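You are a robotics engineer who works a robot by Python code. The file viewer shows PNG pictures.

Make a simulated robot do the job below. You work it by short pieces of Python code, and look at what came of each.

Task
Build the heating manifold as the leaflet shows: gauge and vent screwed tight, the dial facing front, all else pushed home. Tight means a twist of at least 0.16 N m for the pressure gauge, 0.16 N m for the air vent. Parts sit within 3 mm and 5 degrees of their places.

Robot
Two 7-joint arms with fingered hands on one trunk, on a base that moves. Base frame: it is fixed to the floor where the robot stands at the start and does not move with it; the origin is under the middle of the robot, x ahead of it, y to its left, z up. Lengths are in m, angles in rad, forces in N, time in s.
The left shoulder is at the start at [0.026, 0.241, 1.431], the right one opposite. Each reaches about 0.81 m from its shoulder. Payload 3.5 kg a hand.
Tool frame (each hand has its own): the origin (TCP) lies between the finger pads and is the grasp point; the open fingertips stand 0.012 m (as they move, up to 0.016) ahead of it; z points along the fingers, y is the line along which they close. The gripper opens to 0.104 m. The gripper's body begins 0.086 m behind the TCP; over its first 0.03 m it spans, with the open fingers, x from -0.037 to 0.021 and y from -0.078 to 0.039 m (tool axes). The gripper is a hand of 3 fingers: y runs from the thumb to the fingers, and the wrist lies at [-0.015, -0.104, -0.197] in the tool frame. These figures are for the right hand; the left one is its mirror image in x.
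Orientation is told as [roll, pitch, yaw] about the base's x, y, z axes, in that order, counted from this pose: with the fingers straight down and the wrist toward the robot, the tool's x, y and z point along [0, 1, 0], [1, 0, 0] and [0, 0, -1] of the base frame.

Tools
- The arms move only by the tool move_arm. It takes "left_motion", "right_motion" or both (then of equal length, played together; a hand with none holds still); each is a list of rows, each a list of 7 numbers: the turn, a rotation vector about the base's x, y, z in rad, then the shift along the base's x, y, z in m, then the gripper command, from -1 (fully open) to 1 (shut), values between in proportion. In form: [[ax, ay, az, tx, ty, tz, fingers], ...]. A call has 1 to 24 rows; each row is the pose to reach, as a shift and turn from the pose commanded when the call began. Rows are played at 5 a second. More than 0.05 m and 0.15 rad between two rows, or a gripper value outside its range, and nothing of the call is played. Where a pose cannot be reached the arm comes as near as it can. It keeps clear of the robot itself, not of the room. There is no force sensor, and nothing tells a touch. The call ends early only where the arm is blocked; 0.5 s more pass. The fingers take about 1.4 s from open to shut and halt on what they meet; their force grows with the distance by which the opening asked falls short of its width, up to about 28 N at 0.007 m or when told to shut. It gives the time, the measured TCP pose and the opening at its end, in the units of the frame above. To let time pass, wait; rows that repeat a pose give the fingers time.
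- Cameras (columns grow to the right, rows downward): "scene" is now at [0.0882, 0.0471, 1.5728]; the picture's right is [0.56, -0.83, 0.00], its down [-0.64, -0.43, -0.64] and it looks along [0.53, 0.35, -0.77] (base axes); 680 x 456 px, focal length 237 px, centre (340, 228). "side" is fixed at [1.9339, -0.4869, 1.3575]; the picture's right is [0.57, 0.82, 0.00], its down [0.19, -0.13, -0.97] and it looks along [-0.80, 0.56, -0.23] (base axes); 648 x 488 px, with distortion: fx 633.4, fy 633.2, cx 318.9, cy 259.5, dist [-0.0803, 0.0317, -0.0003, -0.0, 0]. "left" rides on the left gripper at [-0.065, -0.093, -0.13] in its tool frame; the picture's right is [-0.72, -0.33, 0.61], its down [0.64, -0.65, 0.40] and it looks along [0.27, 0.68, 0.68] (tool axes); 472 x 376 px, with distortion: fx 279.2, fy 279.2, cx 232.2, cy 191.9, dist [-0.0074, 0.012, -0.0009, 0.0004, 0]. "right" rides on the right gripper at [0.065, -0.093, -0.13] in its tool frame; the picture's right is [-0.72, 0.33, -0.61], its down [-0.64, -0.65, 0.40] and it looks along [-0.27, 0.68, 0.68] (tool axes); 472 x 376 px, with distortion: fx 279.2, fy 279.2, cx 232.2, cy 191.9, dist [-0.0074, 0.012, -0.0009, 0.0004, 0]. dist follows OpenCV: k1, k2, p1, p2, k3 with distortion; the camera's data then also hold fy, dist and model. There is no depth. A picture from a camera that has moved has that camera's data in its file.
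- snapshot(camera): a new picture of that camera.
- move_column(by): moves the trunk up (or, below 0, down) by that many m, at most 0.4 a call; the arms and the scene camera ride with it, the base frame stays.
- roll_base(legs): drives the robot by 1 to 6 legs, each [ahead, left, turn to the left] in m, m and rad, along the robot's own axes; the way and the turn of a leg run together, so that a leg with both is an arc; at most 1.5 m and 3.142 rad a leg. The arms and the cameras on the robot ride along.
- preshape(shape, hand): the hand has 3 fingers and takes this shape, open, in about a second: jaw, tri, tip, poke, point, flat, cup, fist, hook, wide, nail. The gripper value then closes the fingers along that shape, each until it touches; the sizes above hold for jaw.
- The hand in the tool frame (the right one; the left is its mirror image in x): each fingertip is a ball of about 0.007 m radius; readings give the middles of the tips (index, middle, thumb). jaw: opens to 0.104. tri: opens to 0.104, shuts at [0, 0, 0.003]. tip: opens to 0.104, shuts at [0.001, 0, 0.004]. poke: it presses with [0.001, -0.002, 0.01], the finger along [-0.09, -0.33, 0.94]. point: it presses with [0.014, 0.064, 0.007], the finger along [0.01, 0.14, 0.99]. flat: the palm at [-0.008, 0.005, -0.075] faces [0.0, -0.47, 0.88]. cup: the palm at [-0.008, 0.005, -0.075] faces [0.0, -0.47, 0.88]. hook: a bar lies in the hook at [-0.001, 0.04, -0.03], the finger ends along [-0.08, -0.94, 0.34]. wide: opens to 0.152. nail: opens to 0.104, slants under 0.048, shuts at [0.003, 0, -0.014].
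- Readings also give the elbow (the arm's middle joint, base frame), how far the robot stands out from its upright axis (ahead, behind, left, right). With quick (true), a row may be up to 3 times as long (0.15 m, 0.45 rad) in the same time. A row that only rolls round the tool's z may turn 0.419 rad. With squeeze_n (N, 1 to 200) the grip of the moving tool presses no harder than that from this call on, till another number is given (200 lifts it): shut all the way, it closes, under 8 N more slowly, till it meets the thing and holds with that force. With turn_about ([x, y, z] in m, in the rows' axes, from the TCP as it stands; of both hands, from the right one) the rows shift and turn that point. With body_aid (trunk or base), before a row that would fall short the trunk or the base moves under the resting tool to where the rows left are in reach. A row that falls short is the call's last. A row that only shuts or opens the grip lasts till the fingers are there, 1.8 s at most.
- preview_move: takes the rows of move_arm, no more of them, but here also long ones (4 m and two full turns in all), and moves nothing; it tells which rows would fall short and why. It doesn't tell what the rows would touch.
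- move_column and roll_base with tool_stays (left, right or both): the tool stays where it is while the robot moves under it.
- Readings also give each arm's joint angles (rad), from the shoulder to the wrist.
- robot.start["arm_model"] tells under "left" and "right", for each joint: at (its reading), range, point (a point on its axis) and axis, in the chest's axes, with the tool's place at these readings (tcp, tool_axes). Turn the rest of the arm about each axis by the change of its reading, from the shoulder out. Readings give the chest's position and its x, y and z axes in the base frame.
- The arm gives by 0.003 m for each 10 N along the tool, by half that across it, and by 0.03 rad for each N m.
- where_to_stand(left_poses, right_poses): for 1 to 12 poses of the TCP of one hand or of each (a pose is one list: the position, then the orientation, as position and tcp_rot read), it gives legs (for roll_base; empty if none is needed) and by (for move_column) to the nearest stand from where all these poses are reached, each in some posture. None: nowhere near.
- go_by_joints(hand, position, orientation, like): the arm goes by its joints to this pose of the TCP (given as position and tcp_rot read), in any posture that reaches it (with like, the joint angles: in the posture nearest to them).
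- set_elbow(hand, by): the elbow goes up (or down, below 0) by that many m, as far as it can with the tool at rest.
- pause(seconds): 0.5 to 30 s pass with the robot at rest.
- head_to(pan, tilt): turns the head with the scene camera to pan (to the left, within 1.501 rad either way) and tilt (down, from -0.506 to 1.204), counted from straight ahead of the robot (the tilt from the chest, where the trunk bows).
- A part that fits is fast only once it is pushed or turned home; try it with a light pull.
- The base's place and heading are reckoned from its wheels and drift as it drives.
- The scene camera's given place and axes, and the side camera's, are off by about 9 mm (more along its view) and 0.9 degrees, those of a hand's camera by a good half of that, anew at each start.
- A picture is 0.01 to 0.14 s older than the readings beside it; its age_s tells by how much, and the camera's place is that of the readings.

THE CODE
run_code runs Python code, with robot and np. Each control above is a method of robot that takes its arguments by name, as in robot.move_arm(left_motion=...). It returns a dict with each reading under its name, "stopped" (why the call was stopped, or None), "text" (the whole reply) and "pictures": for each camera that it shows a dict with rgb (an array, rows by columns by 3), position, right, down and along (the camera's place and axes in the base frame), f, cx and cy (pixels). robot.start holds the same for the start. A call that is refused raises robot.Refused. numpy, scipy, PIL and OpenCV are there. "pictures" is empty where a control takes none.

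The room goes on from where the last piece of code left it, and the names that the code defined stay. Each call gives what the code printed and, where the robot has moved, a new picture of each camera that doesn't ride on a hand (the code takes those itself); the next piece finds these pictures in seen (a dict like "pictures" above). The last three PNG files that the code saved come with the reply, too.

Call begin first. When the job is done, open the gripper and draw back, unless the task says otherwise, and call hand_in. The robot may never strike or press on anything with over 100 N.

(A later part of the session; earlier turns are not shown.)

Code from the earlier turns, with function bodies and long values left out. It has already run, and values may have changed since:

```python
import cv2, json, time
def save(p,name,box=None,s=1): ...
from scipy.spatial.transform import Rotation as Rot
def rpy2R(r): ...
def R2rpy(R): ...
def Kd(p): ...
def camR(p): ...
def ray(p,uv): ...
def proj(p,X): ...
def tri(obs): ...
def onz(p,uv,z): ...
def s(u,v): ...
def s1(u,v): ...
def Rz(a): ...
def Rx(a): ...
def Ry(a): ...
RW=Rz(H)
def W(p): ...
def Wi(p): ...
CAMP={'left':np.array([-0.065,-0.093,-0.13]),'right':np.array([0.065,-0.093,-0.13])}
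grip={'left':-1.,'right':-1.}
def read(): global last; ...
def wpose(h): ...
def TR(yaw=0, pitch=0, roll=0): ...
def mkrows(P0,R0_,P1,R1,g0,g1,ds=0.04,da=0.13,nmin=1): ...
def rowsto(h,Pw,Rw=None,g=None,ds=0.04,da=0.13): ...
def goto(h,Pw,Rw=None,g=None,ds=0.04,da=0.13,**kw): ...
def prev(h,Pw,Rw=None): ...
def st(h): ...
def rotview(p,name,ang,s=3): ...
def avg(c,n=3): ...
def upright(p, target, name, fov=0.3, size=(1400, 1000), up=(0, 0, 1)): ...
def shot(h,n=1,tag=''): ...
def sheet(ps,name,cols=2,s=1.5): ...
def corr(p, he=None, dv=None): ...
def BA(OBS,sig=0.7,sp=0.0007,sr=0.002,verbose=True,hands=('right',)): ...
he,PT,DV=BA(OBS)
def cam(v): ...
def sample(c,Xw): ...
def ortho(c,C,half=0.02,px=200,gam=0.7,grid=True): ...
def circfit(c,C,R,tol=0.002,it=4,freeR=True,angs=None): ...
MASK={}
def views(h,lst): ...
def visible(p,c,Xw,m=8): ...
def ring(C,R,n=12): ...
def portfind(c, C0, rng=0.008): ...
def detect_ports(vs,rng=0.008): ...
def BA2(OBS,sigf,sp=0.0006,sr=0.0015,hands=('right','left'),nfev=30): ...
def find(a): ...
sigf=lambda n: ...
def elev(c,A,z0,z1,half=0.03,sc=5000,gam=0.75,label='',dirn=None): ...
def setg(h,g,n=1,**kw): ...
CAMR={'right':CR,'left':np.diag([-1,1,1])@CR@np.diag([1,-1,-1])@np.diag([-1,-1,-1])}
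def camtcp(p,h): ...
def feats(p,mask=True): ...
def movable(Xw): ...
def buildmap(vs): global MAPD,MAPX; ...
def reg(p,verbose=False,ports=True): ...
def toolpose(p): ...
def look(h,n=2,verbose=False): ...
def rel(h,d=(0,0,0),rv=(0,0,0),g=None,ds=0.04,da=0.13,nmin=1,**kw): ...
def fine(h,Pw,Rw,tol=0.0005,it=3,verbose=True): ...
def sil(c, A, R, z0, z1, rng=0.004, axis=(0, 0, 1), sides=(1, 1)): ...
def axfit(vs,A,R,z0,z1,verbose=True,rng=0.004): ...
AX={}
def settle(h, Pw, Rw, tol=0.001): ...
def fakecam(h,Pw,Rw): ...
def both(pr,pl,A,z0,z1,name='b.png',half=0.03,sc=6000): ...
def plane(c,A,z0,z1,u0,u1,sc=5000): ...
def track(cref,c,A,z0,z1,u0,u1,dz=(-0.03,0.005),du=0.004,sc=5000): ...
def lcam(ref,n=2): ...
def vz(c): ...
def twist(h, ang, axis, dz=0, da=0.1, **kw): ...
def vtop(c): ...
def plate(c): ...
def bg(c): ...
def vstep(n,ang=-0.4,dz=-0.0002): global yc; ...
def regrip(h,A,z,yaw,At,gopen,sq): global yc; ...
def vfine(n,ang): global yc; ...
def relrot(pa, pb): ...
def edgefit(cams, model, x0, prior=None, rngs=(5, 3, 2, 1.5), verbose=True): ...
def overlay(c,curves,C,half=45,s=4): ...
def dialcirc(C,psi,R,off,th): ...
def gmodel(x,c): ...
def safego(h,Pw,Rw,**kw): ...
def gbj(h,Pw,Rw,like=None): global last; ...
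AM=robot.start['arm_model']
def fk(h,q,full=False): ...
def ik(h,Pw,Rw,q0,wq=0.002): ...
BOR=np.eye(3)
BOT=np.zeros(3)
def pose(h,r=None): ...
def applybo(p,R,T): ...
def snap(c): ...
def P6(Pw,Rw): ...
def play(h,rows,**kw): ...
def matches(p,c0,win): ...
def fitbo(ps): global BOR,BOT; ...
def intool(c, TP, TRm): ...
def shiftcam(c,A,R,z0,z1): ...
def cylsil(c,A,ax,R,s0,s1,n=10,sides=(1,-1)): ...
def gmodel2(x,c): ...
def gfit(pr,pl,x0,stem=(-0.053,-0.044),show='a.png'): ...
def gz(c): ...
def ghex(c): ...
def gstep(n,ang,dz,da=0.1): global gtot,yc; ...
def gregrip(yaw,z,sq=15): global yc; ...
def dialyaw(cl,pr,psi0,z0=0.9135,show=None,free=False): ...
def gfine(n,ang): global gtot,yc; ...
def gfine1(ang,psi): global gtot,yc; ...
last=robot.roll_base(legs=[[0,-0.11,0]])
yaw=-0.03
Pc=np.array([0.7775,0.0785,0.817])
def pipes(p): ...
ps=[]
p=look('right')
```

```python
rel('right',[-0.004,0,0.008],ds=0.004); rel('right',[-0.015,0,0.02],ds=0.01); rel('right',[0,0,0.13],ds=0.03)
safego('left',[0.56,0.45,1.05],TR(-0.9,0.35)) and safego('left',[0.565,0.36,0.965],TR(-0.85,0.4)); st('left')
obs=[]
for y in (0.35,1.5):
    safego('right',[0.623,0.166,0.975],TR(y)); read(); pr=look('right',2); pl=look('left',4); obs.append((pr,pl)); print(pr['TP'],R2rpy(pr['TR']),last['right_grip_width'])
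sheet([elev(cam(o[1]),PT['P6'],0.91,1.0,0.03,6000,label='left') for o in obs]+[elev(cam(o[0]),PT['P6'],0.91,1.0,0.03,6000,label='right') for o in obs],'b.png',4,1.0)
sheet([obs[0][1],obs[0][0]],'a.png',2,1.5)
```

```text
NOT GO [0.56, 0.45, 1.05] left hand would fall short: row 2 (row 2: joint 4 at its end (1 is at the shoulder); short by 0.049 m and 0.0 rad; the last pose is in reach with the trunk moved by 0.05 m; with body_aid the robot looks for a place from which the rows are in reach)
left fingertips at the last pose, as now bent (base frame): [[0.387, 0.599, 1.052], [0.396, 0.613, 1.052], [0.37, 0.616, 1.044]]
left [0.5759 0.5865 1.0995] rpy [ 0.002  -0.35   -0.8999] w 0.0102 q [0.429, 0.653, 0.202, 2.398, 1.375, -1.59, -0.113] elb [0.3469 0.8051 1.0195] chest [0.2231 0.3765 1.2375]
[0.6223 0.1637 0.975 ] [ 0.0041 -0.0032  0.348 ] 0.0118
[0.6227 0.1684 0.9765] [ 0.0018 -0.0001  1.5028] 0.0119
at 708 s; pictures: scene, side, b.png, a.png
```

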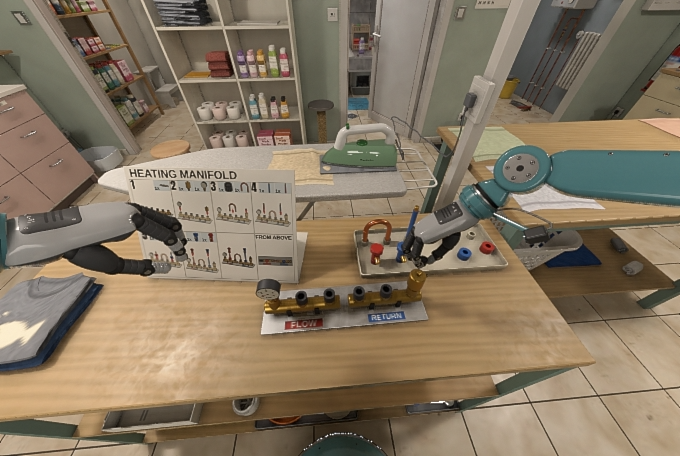

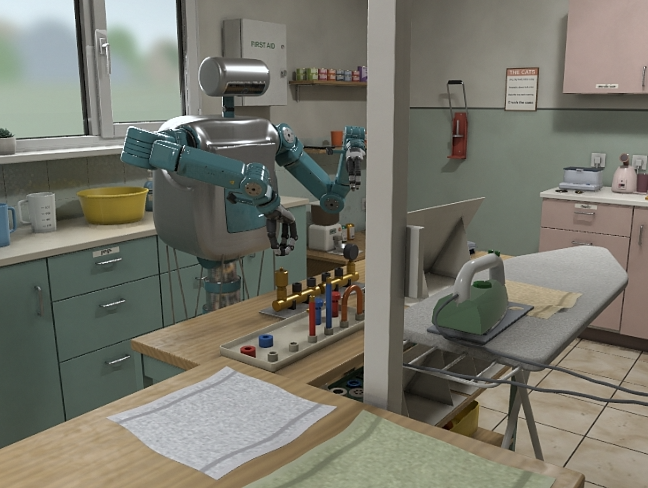

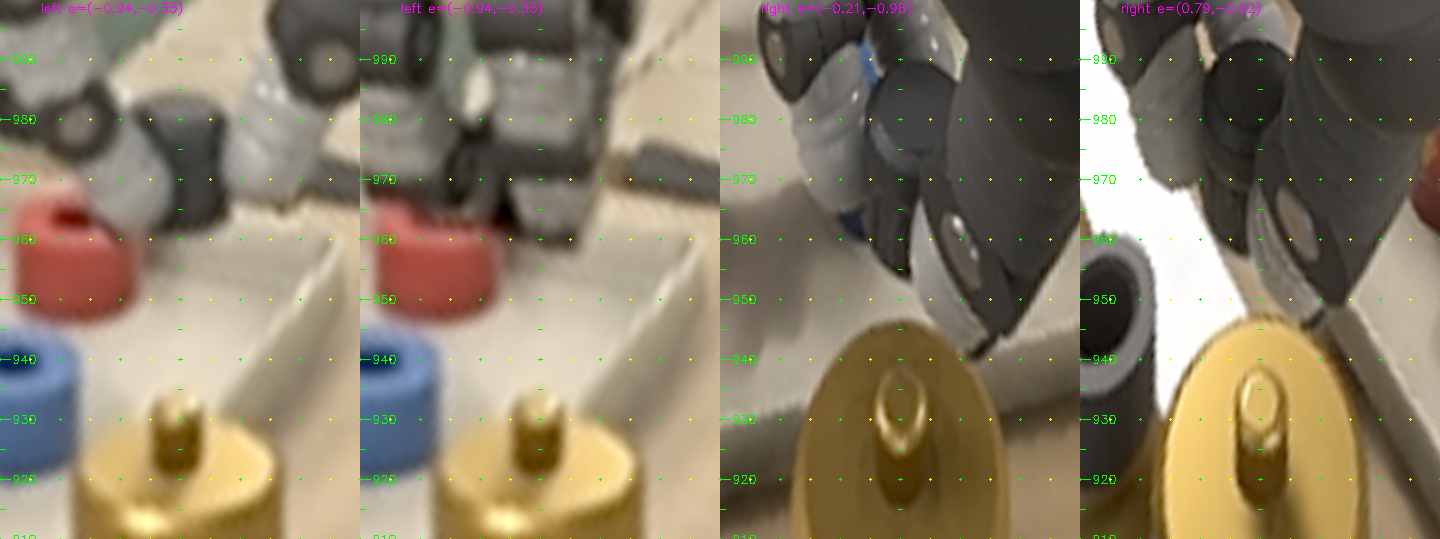

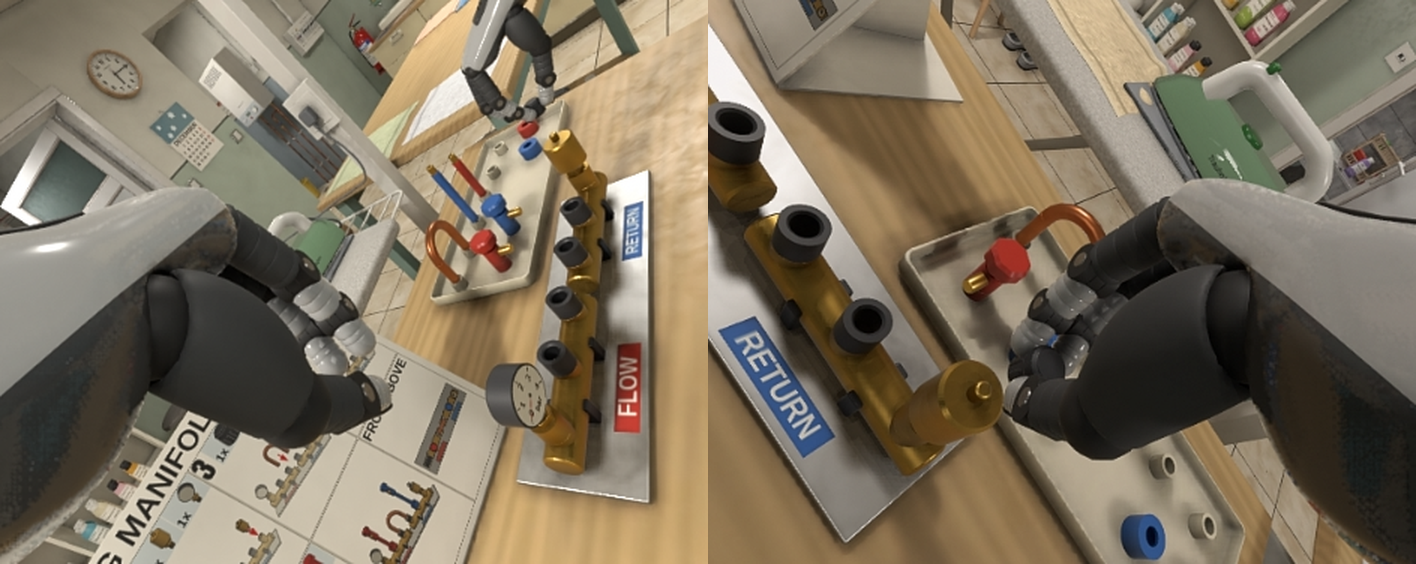

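```python
HS=np.array([[0,0,0.0,0.02],[0,0.03,-0.02,0.022],[0,0.035,-0.05,0.022],[-0.005,0.02,-0.088,0.028],[0.003,-0.025,-0.02,0.014],[0.005,-0.035,-0.045,0.016],[0.008,-0.03,-0.075,0.018],[-0.008,-0.015,-0.108,0.03],[-0.013,-0.05,-0.13,0.036],[-0.015,-0.075,-0.16,0.042],[-0.015,-0.104,-0.197,0.055],[0.065,-0.093,-0.13,0.028],[0.03,-0.09,-0.15,0.02]])
def hsph(h,P,R):
    S=HS.copy()
    if h=='left': S[:,0]*=-1
    return np.c_[np.array(P)+S[:,:3]@R.T,S[:,3]]
def caps(a,b,r,n=None):
    a=np.array(a,float);b=np.array(b,float);n=n or int(np.linalg.norm(b-a)/r)+2
    return np.c_[np.linspace(a,b,n),np.full(n,r)]
OBST={'man':caps([0.629,0.515,0.85],[0.623,0.145,0.85],0.026),'gauge':np.array([[0.629,0.4955,0.912,0.028]]),'vent':caps([0.623,0.166,0.88],[0.623,0.166,0.925],0.02),
 'bp':caps([0.8206,0.108,0.81],[0.8206,0.108,0.945],0.009),'rp':caps([0.819,0.043,0.81],[0.819,0.043,0.915],0.009),'U':np.r_[caps([0.823,0.19,0.83],[0.823,0.19,0.87],0.015),caps([0.825,0.26,0.83],[0.825,0.26,0.87],0.015),[[0.824,0.225,0.87,0.025]]],
 'bv':caps([0.7525,0.152,0.82],[0.7525,0.152,0.85],0.024),'rv':caps([0.753,0.227,0.82],[0.753,0.227,0.85],0.024)}
def clear(S,extra=None,skip=()):
    O=np.concatenate([v for k,v in OBST.items() if k not in skip]+([extra] if extra is not None else []))
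    d=(np.linalg.norm(S[:,None,:3]-O[None,:,:3],axis=-1)-S[:,None,3]-O[None,:,3]).min()
    d=min(d,(S[:,2]-S[:,3]-0.82).min())
    # leaflet
    o=np.array([0.725,0.45,0.80]);e1=np.array([0.15,0.99,0]);e2=np.array([0.55,-0.08,0.83]);L=S[:,:3]-o
    Q=L-np.outer(np.clip(L@e1,0,0.44),e1)-np.outer(np.clip(L@e2,0,0.31),e2)
    return min(d,(np.linalg.norm(Q,axis=1)-S[:,3]).min())
def fk(h,q,full=False):
    m=AM[h];R=np.eye(3);t=np.zeros(3);pts=[]
    for i in range(7):
        a=np.array(m['axis'][i]);a=a/np.linalg.norm(a);p=np.array(m['point'][i]);pts.append(R@p+t)
        Ri=cv2.Rodrigues(a*(q[i]-m['at'][i]))[0]; t=t+R@(p-Ri@p); R=R@Ri
    Cp=BOR@np.array(last['chest position'])+BOT;Ca=BOR@np.array(last['chest axes']).T
    P=Wi(Cp+Ca@(R@np.array(m['tcp'])+t));Rt=RW.T@Ca@R@np.array(m['tool_axes']).T
    return (P,Rt,[Wi(Cp+Ca@x) for x in pts]) if full else (P,Rt)
def findview(targets,az,el,dist,extra,N=6000,seed=0,h='left',mincl=0.03,top=4):
    rng=np.random.default_rng(seed);T=np.array(targets,float);C=T.mean(0);cand=[];ch=Wi(last['chest position'])
    mk=cv2.erode(MASK[h],np.ones((21,21),np.uint8)); sg=1 if h=='left' else -1
    for _ in range(N):
        a=rng.uniform(*az);e=rng.uniform(*el);d=rng.uniform(*dist)
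        o=C+d*np.array([np.cos(e)*np.cos(a),np.cos(e)*np.sin(a),np.sin(e)])
        ang=(sg*rng.uniform(-2.2,0.5),rng.uniform(-0.1,0.9),rng.uniform(-0.7,0.7));R=TR(*ang);P=o-R@CAMP[h]
        Xc=(T-o)@(R@CAMR[h])
        if (Xc[:,2]<0.05).any(): continue
        uv=Xc[:,:2]/Xc[:,2:]*279+[232,192]
        if (uv<20).any() or (uv[:,0]>452).any() or (uv[:,1]>356).any() or (mk[uv[:,1].astype(int),uv[:,0].astype(int)]==0).any(): continue
        S=hsph(h,P,R); cl=clear(S,extra)
        if cl<mincl: continue
        near=np.abs(S[:,1]-ch[1])<0.24
        if near.any() and (S[near,0]-S[near,3]).min()<ch[0]+0.175: continue
        cand.append((d+0.1*e+0.02*abs(ang[2])-0.3*min(cl,0.06),P,ang,cl,a,e,d))
    cand.sort(key=lambda c:c[0]);out=[];q0=np.array(last[h+'_joint angles'])
    for c in cand[:60]:
        q,er=ik(h,c[1],TR(*c[2]),q0)
        if er<0.001 and q[5]<-0.4 and q[5]>-1.9 and q[3]<2.42 and abs(q[4])<2.3 and q[1]>-0.3:
            pts=fk(h,q,True)[2]
            if clear(caps(pts[3],pts[5],0.055),extra)<0.03: continue
            out.append((c[1],c[2],q)); print('P',c[1],'ang',np.round(c[2],2),'cl',round(c[3],3),'az,el,d',np.round(c[4:],2),'q',q.round(2))
            if len(out)>=top: break
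    print(len(cand),'candidates'); return out
ex=np.concatenate([hsph('right',[0.623,0.166,z],TR(y)) for y in (0.3,0.9,1.5) for z in (0.94,0.98)])
V=findview([[0.623,0.166,0.92],[0.623,0.166,0.985]],(1.6,2.8),(0.0,0.4),(0.14,0.32),ex,12000)
```

```text
P [0.7194 0.1931 0.9307] ang [-0.92  0.69 -0.22] cl 0.03 az,el,d [1.78 0.2  0.14] q [ 0.59 -0.27 -0.44  1.17  1.01 -0.7  -0.87]
P [0.6977 0.2683 0.9327] ang [-0.97  0.74  0.11] cl 0.042 az,el,d [1.96 0.04 0.2 ] q [ 0.33 -0.09 -0.51  1.63  0.69 -0.6  -0.71]
P [0.6944 0.2613 0.9528] ang [-0.59  0.82 -0.27] cl 0.046 az,el,d [2.03 0.16 0.19] q [ 0.25 -0.19 -0.43  1.65  0.72 -0.54 -0.61]
P [0.6919 0.2363 0.8977] ang [-0.72  0.35 -0.44] cl 0.034 az,el,d [1.79 0.3  0.17] q [ 0.56 -0.19 -0.46  1.32  0.73 -0.94 -0.29]
334 candidates
at 708 s; pictures: none, as the robot has not moved
```

```python
def othersph(h):
    o='right' if h=='left' else 'left'; P,R=wpose(o); pts=fk(o,last[o+'_joint angles'],True)[2]
    return np.r_[hsph(o,P,R),caps(pts[3],pts[5],0.055),caps(pts[1],pts[3],0.06)]
def pathclear(h,Pw,Rw,skip=()):
    P0,R0_=wpose(h); rv=Rot.from_matrix(Rw@R0_.T).as_rotvec(); ex=othersph(h)
    return min(clear(hsph(h,P0+(np.array(Pw)-P0)*s_,Rot.from_rotvec(rv*s_).as_matrix()@R0_),ex,skip) for s_ in np.linspace(0,1,25))
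def safego(h,Pw,Rw,mincl=0.015,skip=(),**kw):
    cl=pathclear(h,Pw,Rw,skip)
    if cl<mincl: print('NOT GO clearance',Pw,round(cl,3)); return False
    t=prev(h,Pw,Rw)
    if not t.startswith('every'): print('NOT GO',Pw,t[:300]); return False
    return goto(h,Pw,Rw,**kw)
safego('right',[0.623,0.166,0.975],TR(0.6))
P_,a_,_=V[2]
ok=safego('left',[0.66,0.42,1.06],TR(-0.8,0.5)) and safego('left',P_+[0,0.03,0.05],TR(*a_)) and safego('left',P_,TR(*a_)); st('left')
read(); pl=look('left',3,True); save(pl,'a.png',None,2)
```

```text
NOT GO clearance [0.623, 0.166, 0.975] 0.01
left [0.6951 0.2604 0.9538] rpy [-0.276  -0.823  -0.5919] w 0.0102 q [0.429, 0.073, -0.735, 1.655, 0.38, -0.356, 0.091] elb [0.3588 0.6201 0.9555] chest [0.2224 0.3748 1.239 ]
reg 279 left n 10 ports 0 dv [ 0.0608  0.218   0.018  -0.4434 -0.1154  1.807 ] sd [0.6974 0.6893 0.6711 1.4873 0.6974 0.9038]
at 712 s; pictures: scene, side, a.png
```

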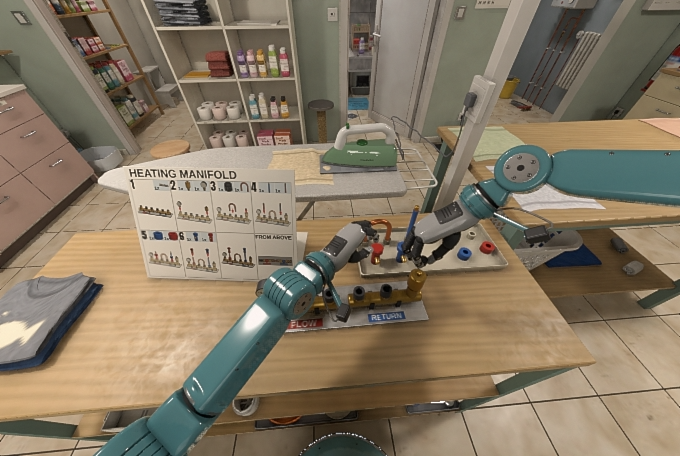

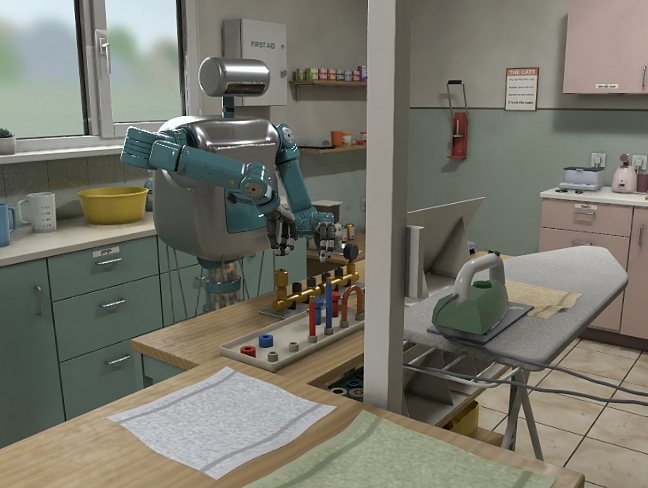

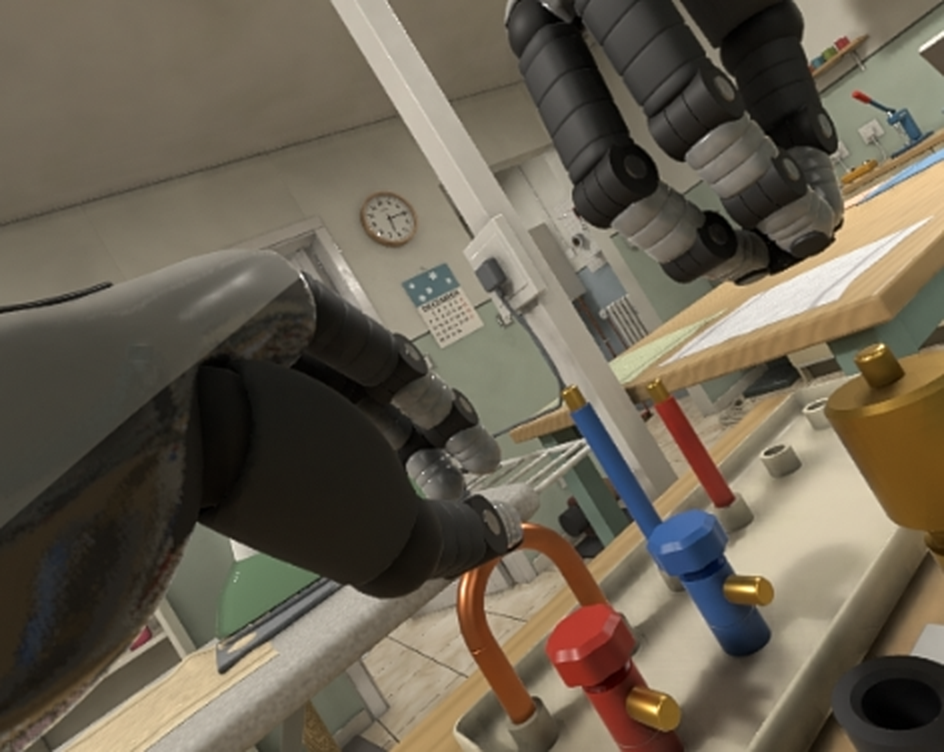

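```python
REF=pl; obs=[]
for y in (0.9,0.45,-0.1):
    if not safego('right',[0.623,0.166,0.965],TR(y),skip=('vent',)): break
    read(); pr=look('right',3); c=lcam(REF,4); obs.append((pr,c)); print(pr['TP'],R2rpy(pr['TR']),last['right_grip_width'])
sheet([elev(o[1],PT['P6'],0.915,0.985,0.025,9000,0.6,label='left') for o in obs],'b.png',3,1.0)
sheet([elev(cam(o[0]),PT['P6'],0.915,0.995,0.025,9000,0.6,label='right') for o in obs],'a.png',3,1.0)
```

```text
[0.6244 0.1659 0.9628] [-0.0045  0.0031  0.9027] 0.0111
[0.6238 0.1653 0.9663] [0.0016 0.0005 0.449 ] 0.0111
[0.6231 0.1656 0.9663] [ 0.0025  0.0015 -0.1031] 0.0111
at 718 s; pictures: scene, side, b.png, a.png
```

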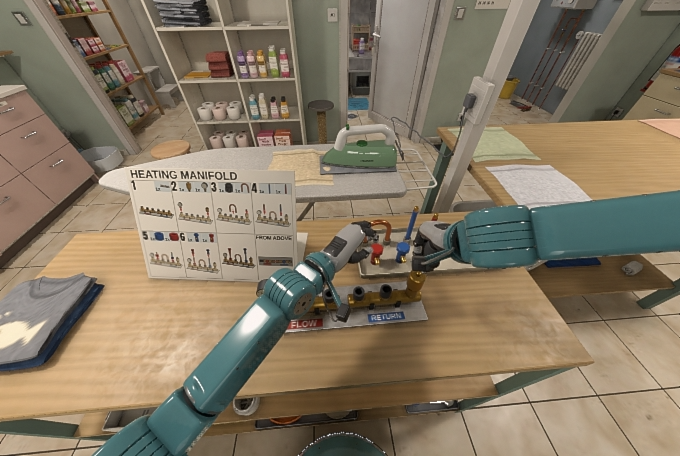

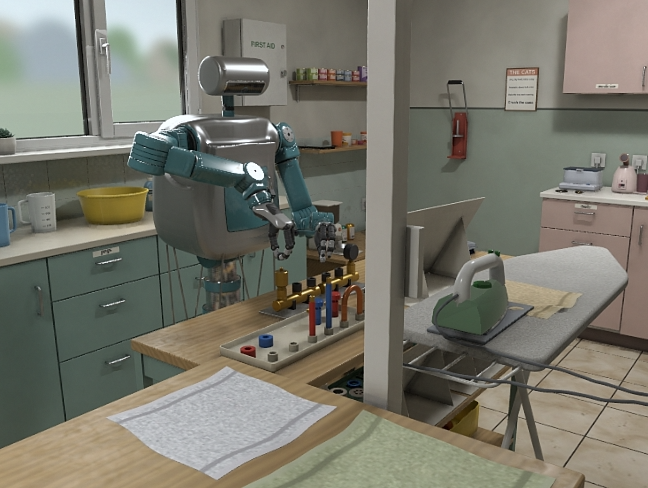

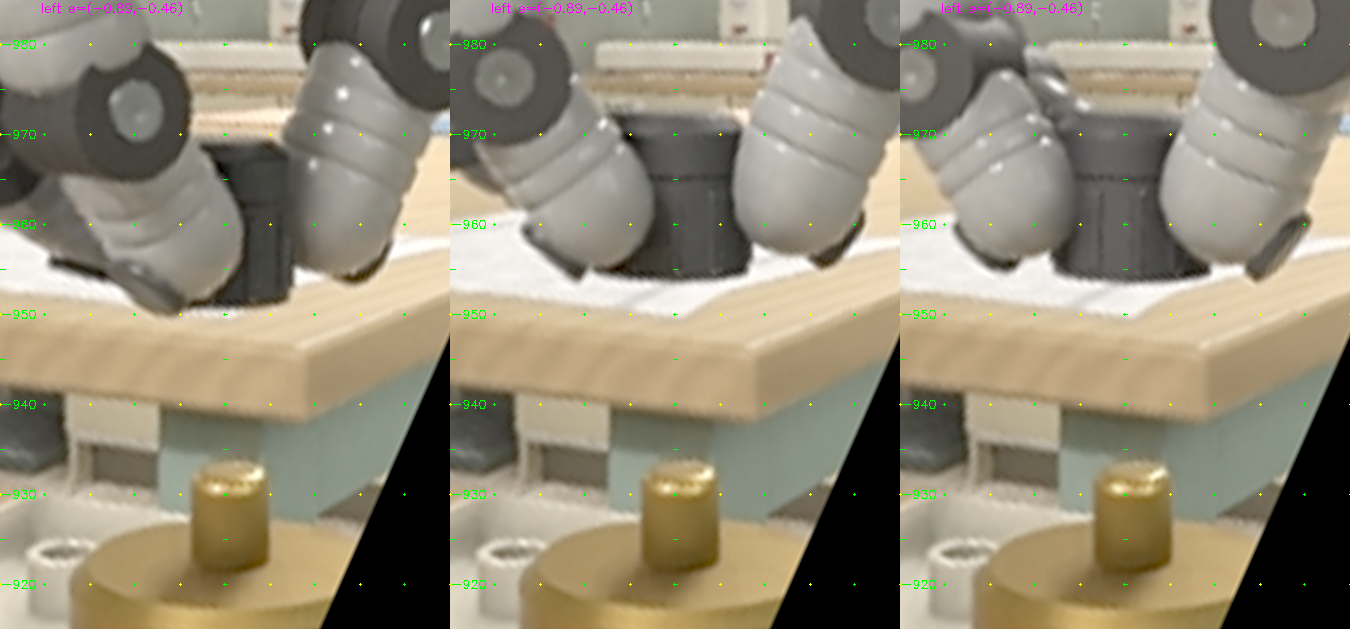

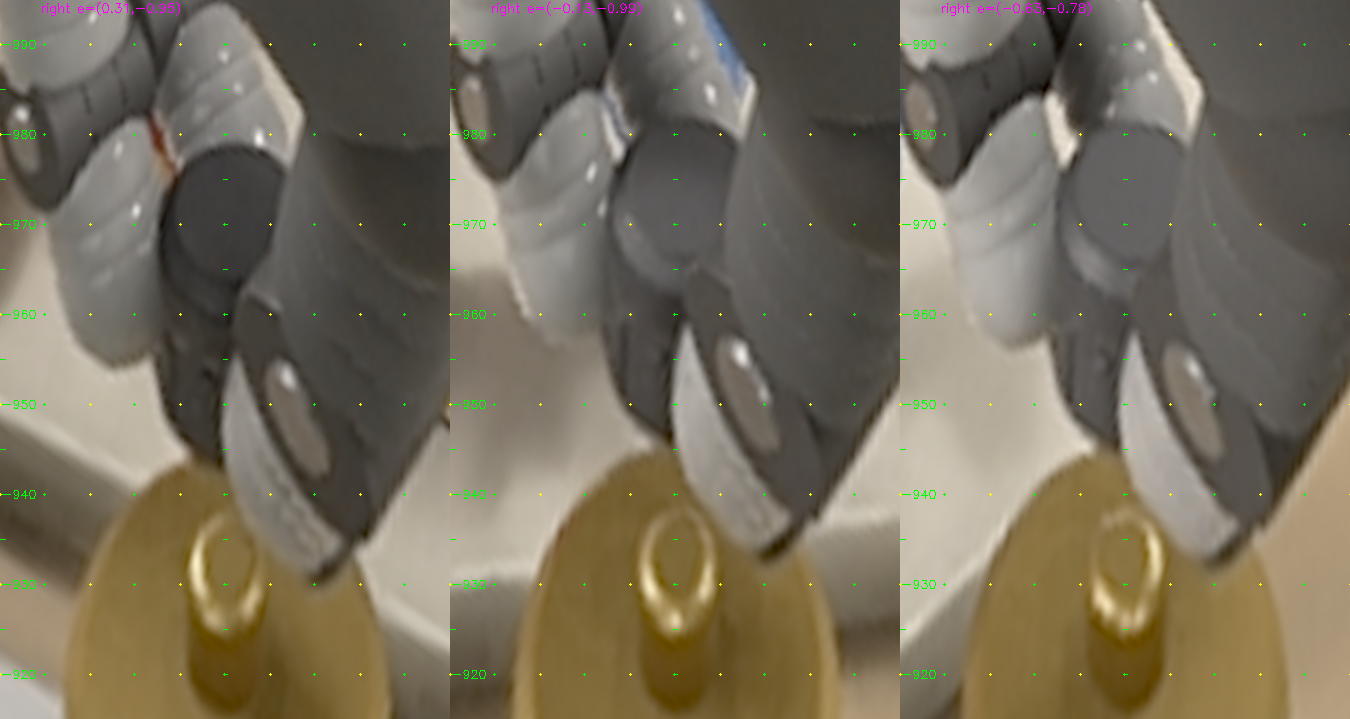

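```python
A6=PT['P6']; At=np.array([-0.0006,0.0005,0]); yaw=0.45
Pt=np.r_[A6[:2],0.9462]-TR(yaw)@At
goto('right',Pt+[0,0,0.012],TR(yaw)); goto('right',Pt,TR(yaw),ds=0.005); pr=settle('right',Pt,TR(yaw),0.0006); c=lcam(REF,4)
sheet([elev(c,A6,0.915,0.965,0.02,14000,0.6,label='left'),elev(cam(pr),A6,0.915,0.965,0.02,14000,0.6,label='right')],'a.png',2,1.0)
print(sil(c,A6[:2],0.0043,0.924,0.930,0.002)[1:3],sil(c,A6[:2],0.0087,0.9352,0.9368,0.003)[1:3],sil(cam(pr),A6[:2],0.0087,0.936,0.942,0.003,sides=(1,0))[1:3])
```

```text
err mm [-1.5856  0.3862 -0.6751] mrad [-0.5807 -1.3563 -1.1901]
  now [ 0.457   0.1915 -0.7243] [-1.5279 -1.7319 -0.5052]
(np.float64(0.000899999999999995), np.float64(0.0043)) (np.float64(0.0011000000000000107), np.float64(0.008499999999999999)) (np.float64(-0.0001499999999999926), np.float64(0.008199999999999999))
at 723 s; pictures: scene, side, a.png
```

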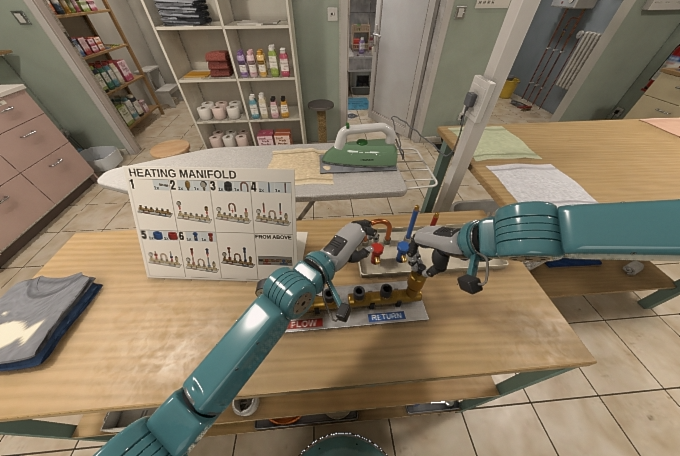

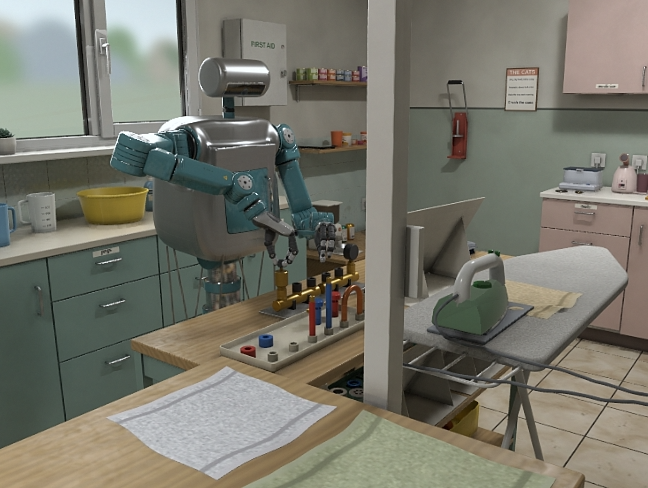

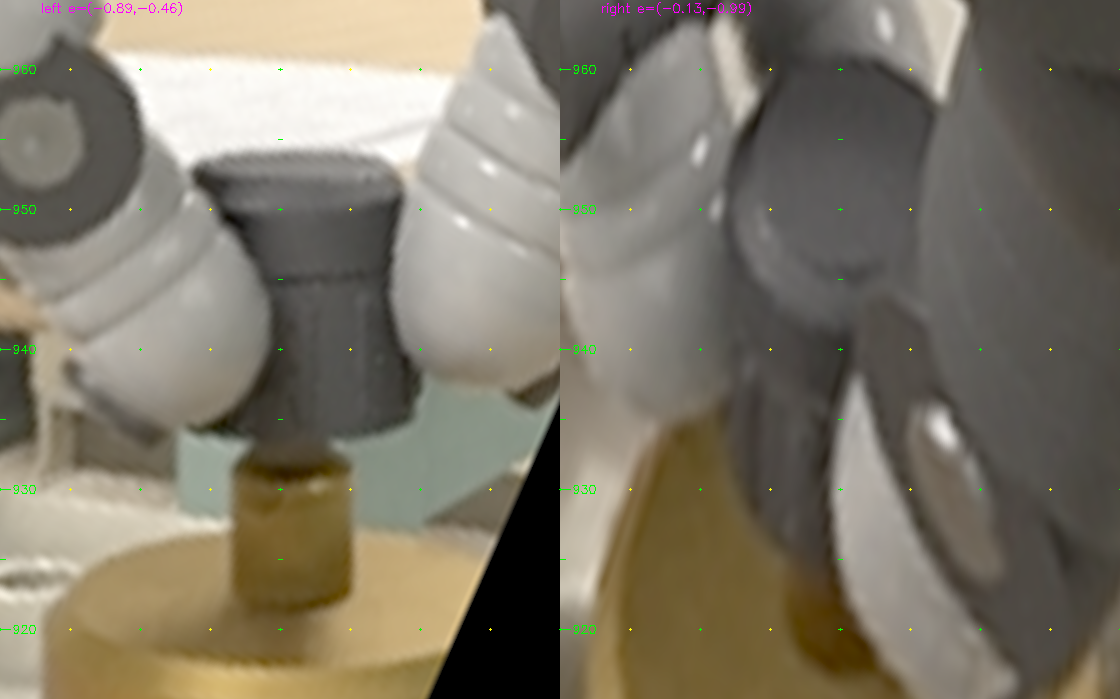

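```python
cref=c; zc=0; log=[]
for k in range(10):
    rel('right',[0,0,-0.0015]); zc-=1.5; read(); c=lcam(REF,2); pr=look('right',1)
    t_=track(cref,c,A6,0.941,0.9525,-0.004,0.008,(-0.018,0.003),0.003,8000)
    print(zc,'hand',pr['TP'],'cap',t_,'vent',track(cref,c,A6,0.912,0.921,-0.018,0.0,(-0.002,0.002),0.002,8000)[:2])
    log.append(elev(c,A6,0.915,0.96,0.018,8000,0.6))
    if t_[1]-zc>2.5: break
sheet(log,'a.png',5,1.0)
```

```text
-1.5 hand [0.6218 0.1661 0.9461] cap [ 0.   -1.13  0.99] vent [0. 0.]
-3.0 hand [0.6218 0.1661 0.9445] cap [ 0.   -2.75  0.99] vent [0. 0.]
-4.5 hand [0.6218 0.1661 0.9435] cap [ 0.   -3.88  0.99] vent [0. 0.]
-6.0 hand [0.6218 0.1661 0.9414] cap [-0.13 -5.87  0.99] vent [0. 0.]
-7.5 hand [0.621  0.1664 0.9406] cap [ 0.63 -6.88  0.99] vent [0. 0.]
-9.0 hand [0.621  0.1662 0.9386] cap [ 0.5  -9.    0.99] vent [0. 0.]
-10.5 hand [0.6216 0.1659 0.9372] cap [  0.13 -10.25   0.99] vent [-0.13  0.  ]
-12.0 hand [0.6216 0.166  0.9361] cap [  0.13 -11.38   0.99] vent [ 0.   -0.13]
-13.5 hand [0.6215 0.1656 0.9346] cap [  0.13 -12.88   0.98] vent [0. 0.]
-15.0 hand [0.6214 0.1657 0.9342] cap [ -0.25 -13.13   0.97] vent [0. 0.]
at 733 s; pictures: scene, side, a.png
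```

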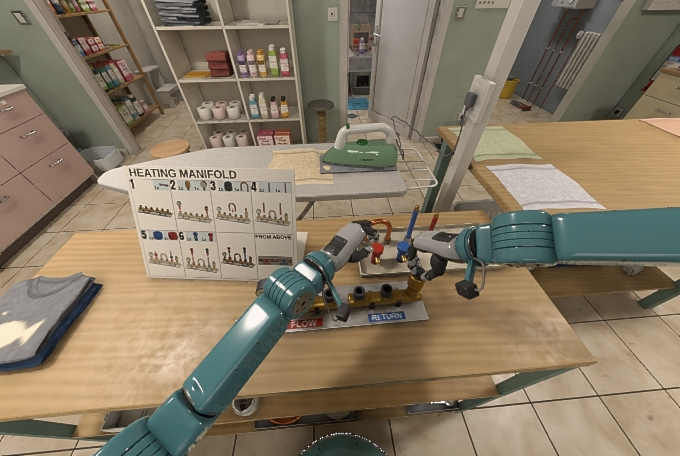

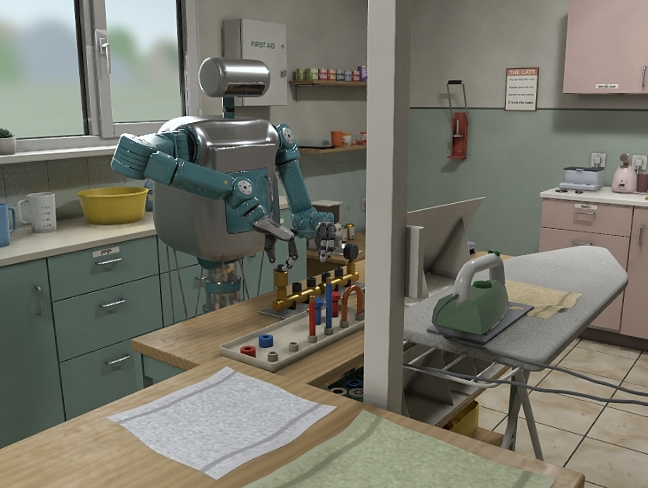

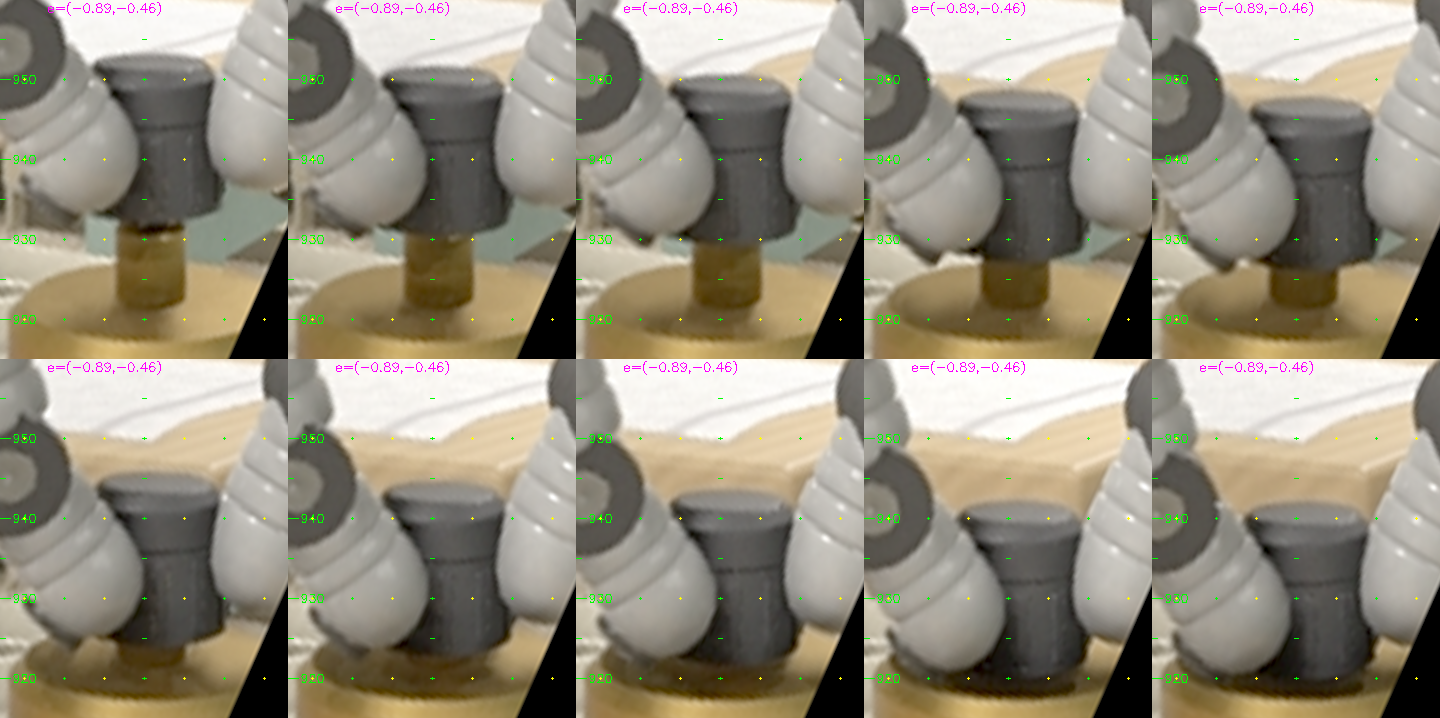

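```python
log=[]
def capstep(dz):
    global zc
    rel('right',[0,0,dz/1000]); zc+=dz; read(); c=lcam(REF,2); pr=look('right',1)
    t_=track(cref,c,A6,0.941,0.9525,-0.004,0.008,(-0.018,0.003),0.003,8000)
    print(zc,'hand',pr['TP'],'cap',t_); log.append(elev(c,A6,0.915,0.96,0.018,8000,0.6))
for dz in (-1.5,2.0,1.5,1.0,1.0): capstep(dz)
sheet(log,'a.png',5,1.0)
```

```text
-16.5 hand [0.6221 0.1662 0.9338] cap [ -0.87 -13.38   0.96]
-14.5 hand [0.6217 0.1658 0.9342] cap [ -0.25 -13.38   0.96]
-13.0 hand [0.6216 0.1657 0.9342] cap [ -0.13 -13.13   0.97]
-12.0 hand [0.6213 0.1657 0.9346] cap [  0.25 -13.     0.98]
-11.0 hand [0.6209 0.1657 0.9358] cap [  0.5  -12.     0.98]
at 738 s; pictures: scene, side, a.png
```

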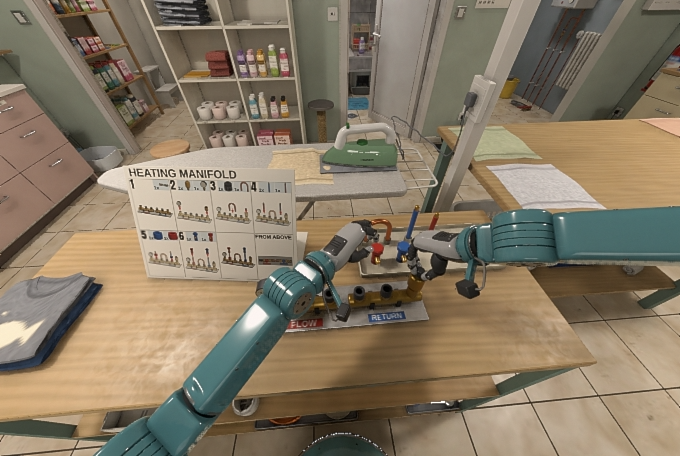

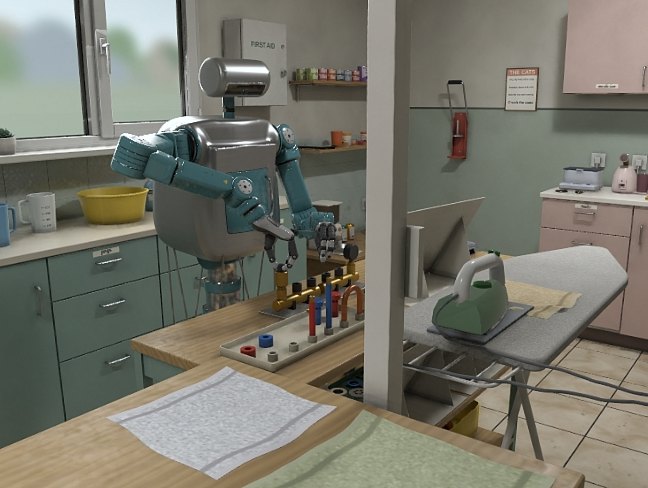

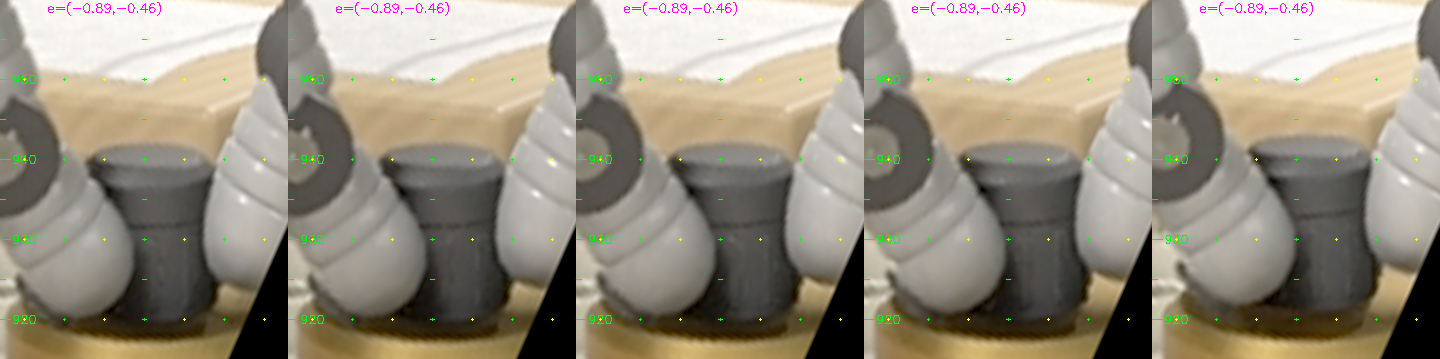

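```python
log=[]
capstep(-2.5); setg('right',0.2); read(); c=lcam(REF,3); log.append(elev(c,A6,0.915,0.96,0.018,8000,0.6))
rel('right',[0,0,0.04],ds=0.01)
last=robot.preshape(shape='poke',hand='right'); grip['right']=-1; read(); print(last['right_fingertips'],last['right_grip_width'],last['text'][-300:])
c=lcam(REF,4); log.append(elev(c,A6,0.915,0.96,0.018,8000,0.6)); CAP0=c
sheet(log,'a.png',3,1.5); save(c,'b.png',None,2)
```

```text
-13.5 hand [0.6216 0.1658 0.9343] cap [ -0.25 -12.88   0.97]
[[0.0019, 0.0001, 0.0028], [-0.0092, -0.0036, -0.047], [0.0056, -0.0028, -0.0399]] 0.0002 1.258]
trunk travel left (down, up): [-0.333, 0.422]
robot x, y, heading: [0.0536, 0.4182, 0.338]
stands out: [0.544, 0.24, 0.309, 0.569]
chest position: [0.0846, 0.4307, 1.2402]
chest axes: [[0.9392, 0.3278, -0.1023], [-0.3295, 0.9442, 0.0], [0.0966, 0.0337, 0.9948]]
head pan, tilt: [-0.099, 0.799]
at 744 s; pictures: scene, side, a.png, b.png
```

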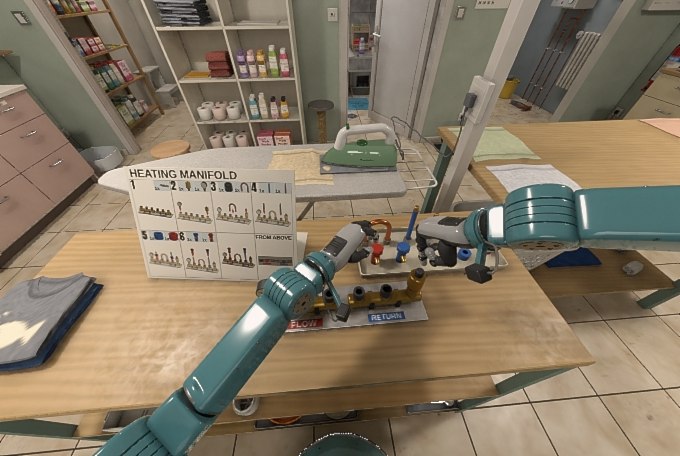

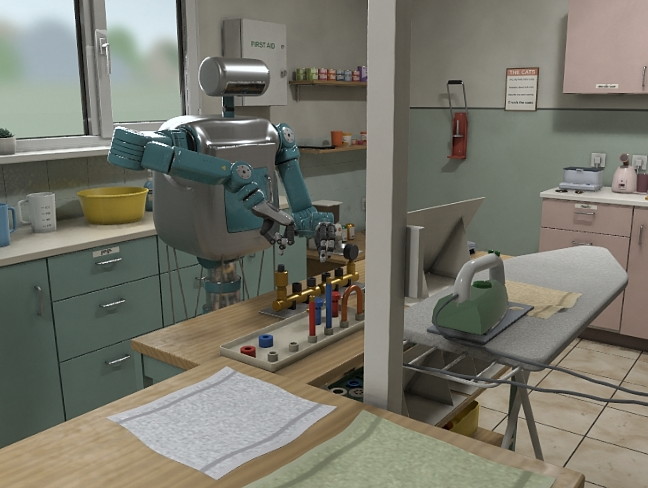

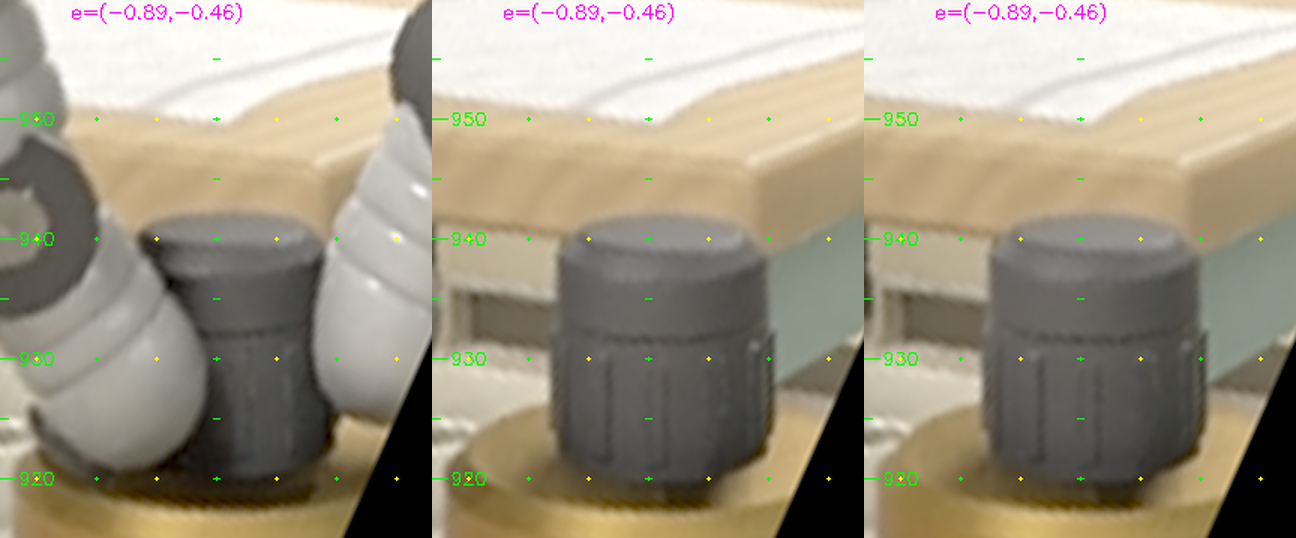

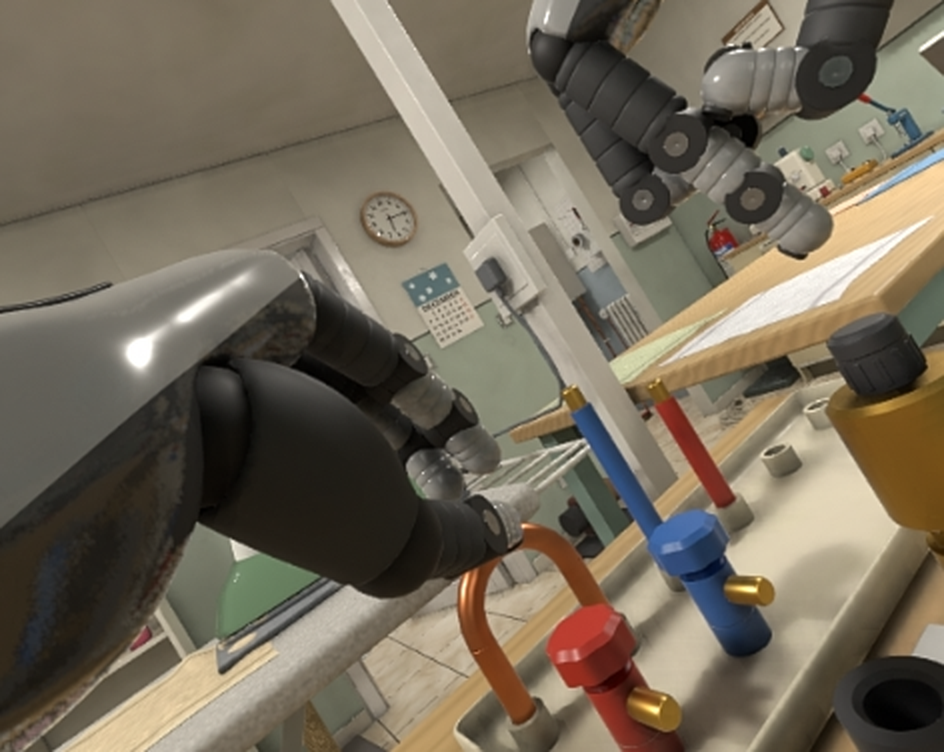

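```python
Rp=TR(0.45,0.28); tipc=np.array([0.0019,0,0.0028])
Pt=np.r_[A6[:2],0.940+0.007+0.003]-Rp@tipc
print(pathclear('right',Pt+[0,0,0.01],Rp,('vent',)))
goto('right',Pt+[0,0,0.012],Rp); goto('right',Pt,Rp,ds=0.004); pr=settle('right',Pt,Rp,0.0007); z0=pr['TP'][2]
log=[];zc=0
def cap2(c): return track(CAP0,c,A6,0.924,0.9375,-0.006,0.008,(-0.004,0.003),0.002,10000)
for k in range(7):
    rel('right',[0,0,-0.0015]); zc-=1.5; read(); c=lcam(REF,2); pr=look('right',1)
    print(zc,'hand',round((pr['TP'][2]-z0)*1000,1),'cap',cap2(c),'vent',track(cref,c,A6,0.912,0.919,-0.018,0.0,(-0.002,0.002),0.002,8000)[:2],last['right_fingertips'][0]); log.append(elev(c,A6,0.915,0.96,0.018,8000,0.6))
rel('right',[0,0,0.015],ds=0.005); read(); c=lcam(REF,3); print('after',cap2(c)); log.append(elev(c,A6,0.915,0.96,0.018,8000,0.6))
sheet(log,'a.png',4,1.2)
```

```text
0.05624648861527872
err mm [ 0.3131 -0.7394  0.1244] mrad [ 5.1378 -1.8842  1.3475]
  now [0.0811 0.2632 0.2457] [ 5.1283 -1.6546  1.8733]
-1.5 hand -1.0 cap [0.   0.   0.99] vent [0. 0.] [0.0019, 0.0001, 0.0028]
-3.0 hand -2.7 cap [0.   0.   0.98] vent [0. 0.] [0.0019, 0.0001, 0.0028]
-4.5 hand -3.4 cap [-0.2  -0.1   0.97] vent [-0.13 -0.13] [0.0029, -0.0009, 0.0029]
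-6.0 hand -3.0 cap [-0.5  -0.1   0.97] vent [-0.38 -0.13] [0.0015, -0.0003, 0.0027]
-7.5 hand -2.9 cap [-0.5  -0.1   0.97] vent [-0.38 -0.13] [0.0019, 0.0011, 0.0031]
-9.0 hand -2.5 cap [-1.   -0.3   0.96] vent [-0.75 -0.37] [0.0027, 0.0001, 0.0029]
-10.5 hand -3.5 cap [-0.7  -0.3   0.96] vent [-0.5  -0.37] [0.0015, -0.0005, 0.0032]
after [ 0.   -0.2   0.99]
at 757 s; pictures: scene, side, a.png
```

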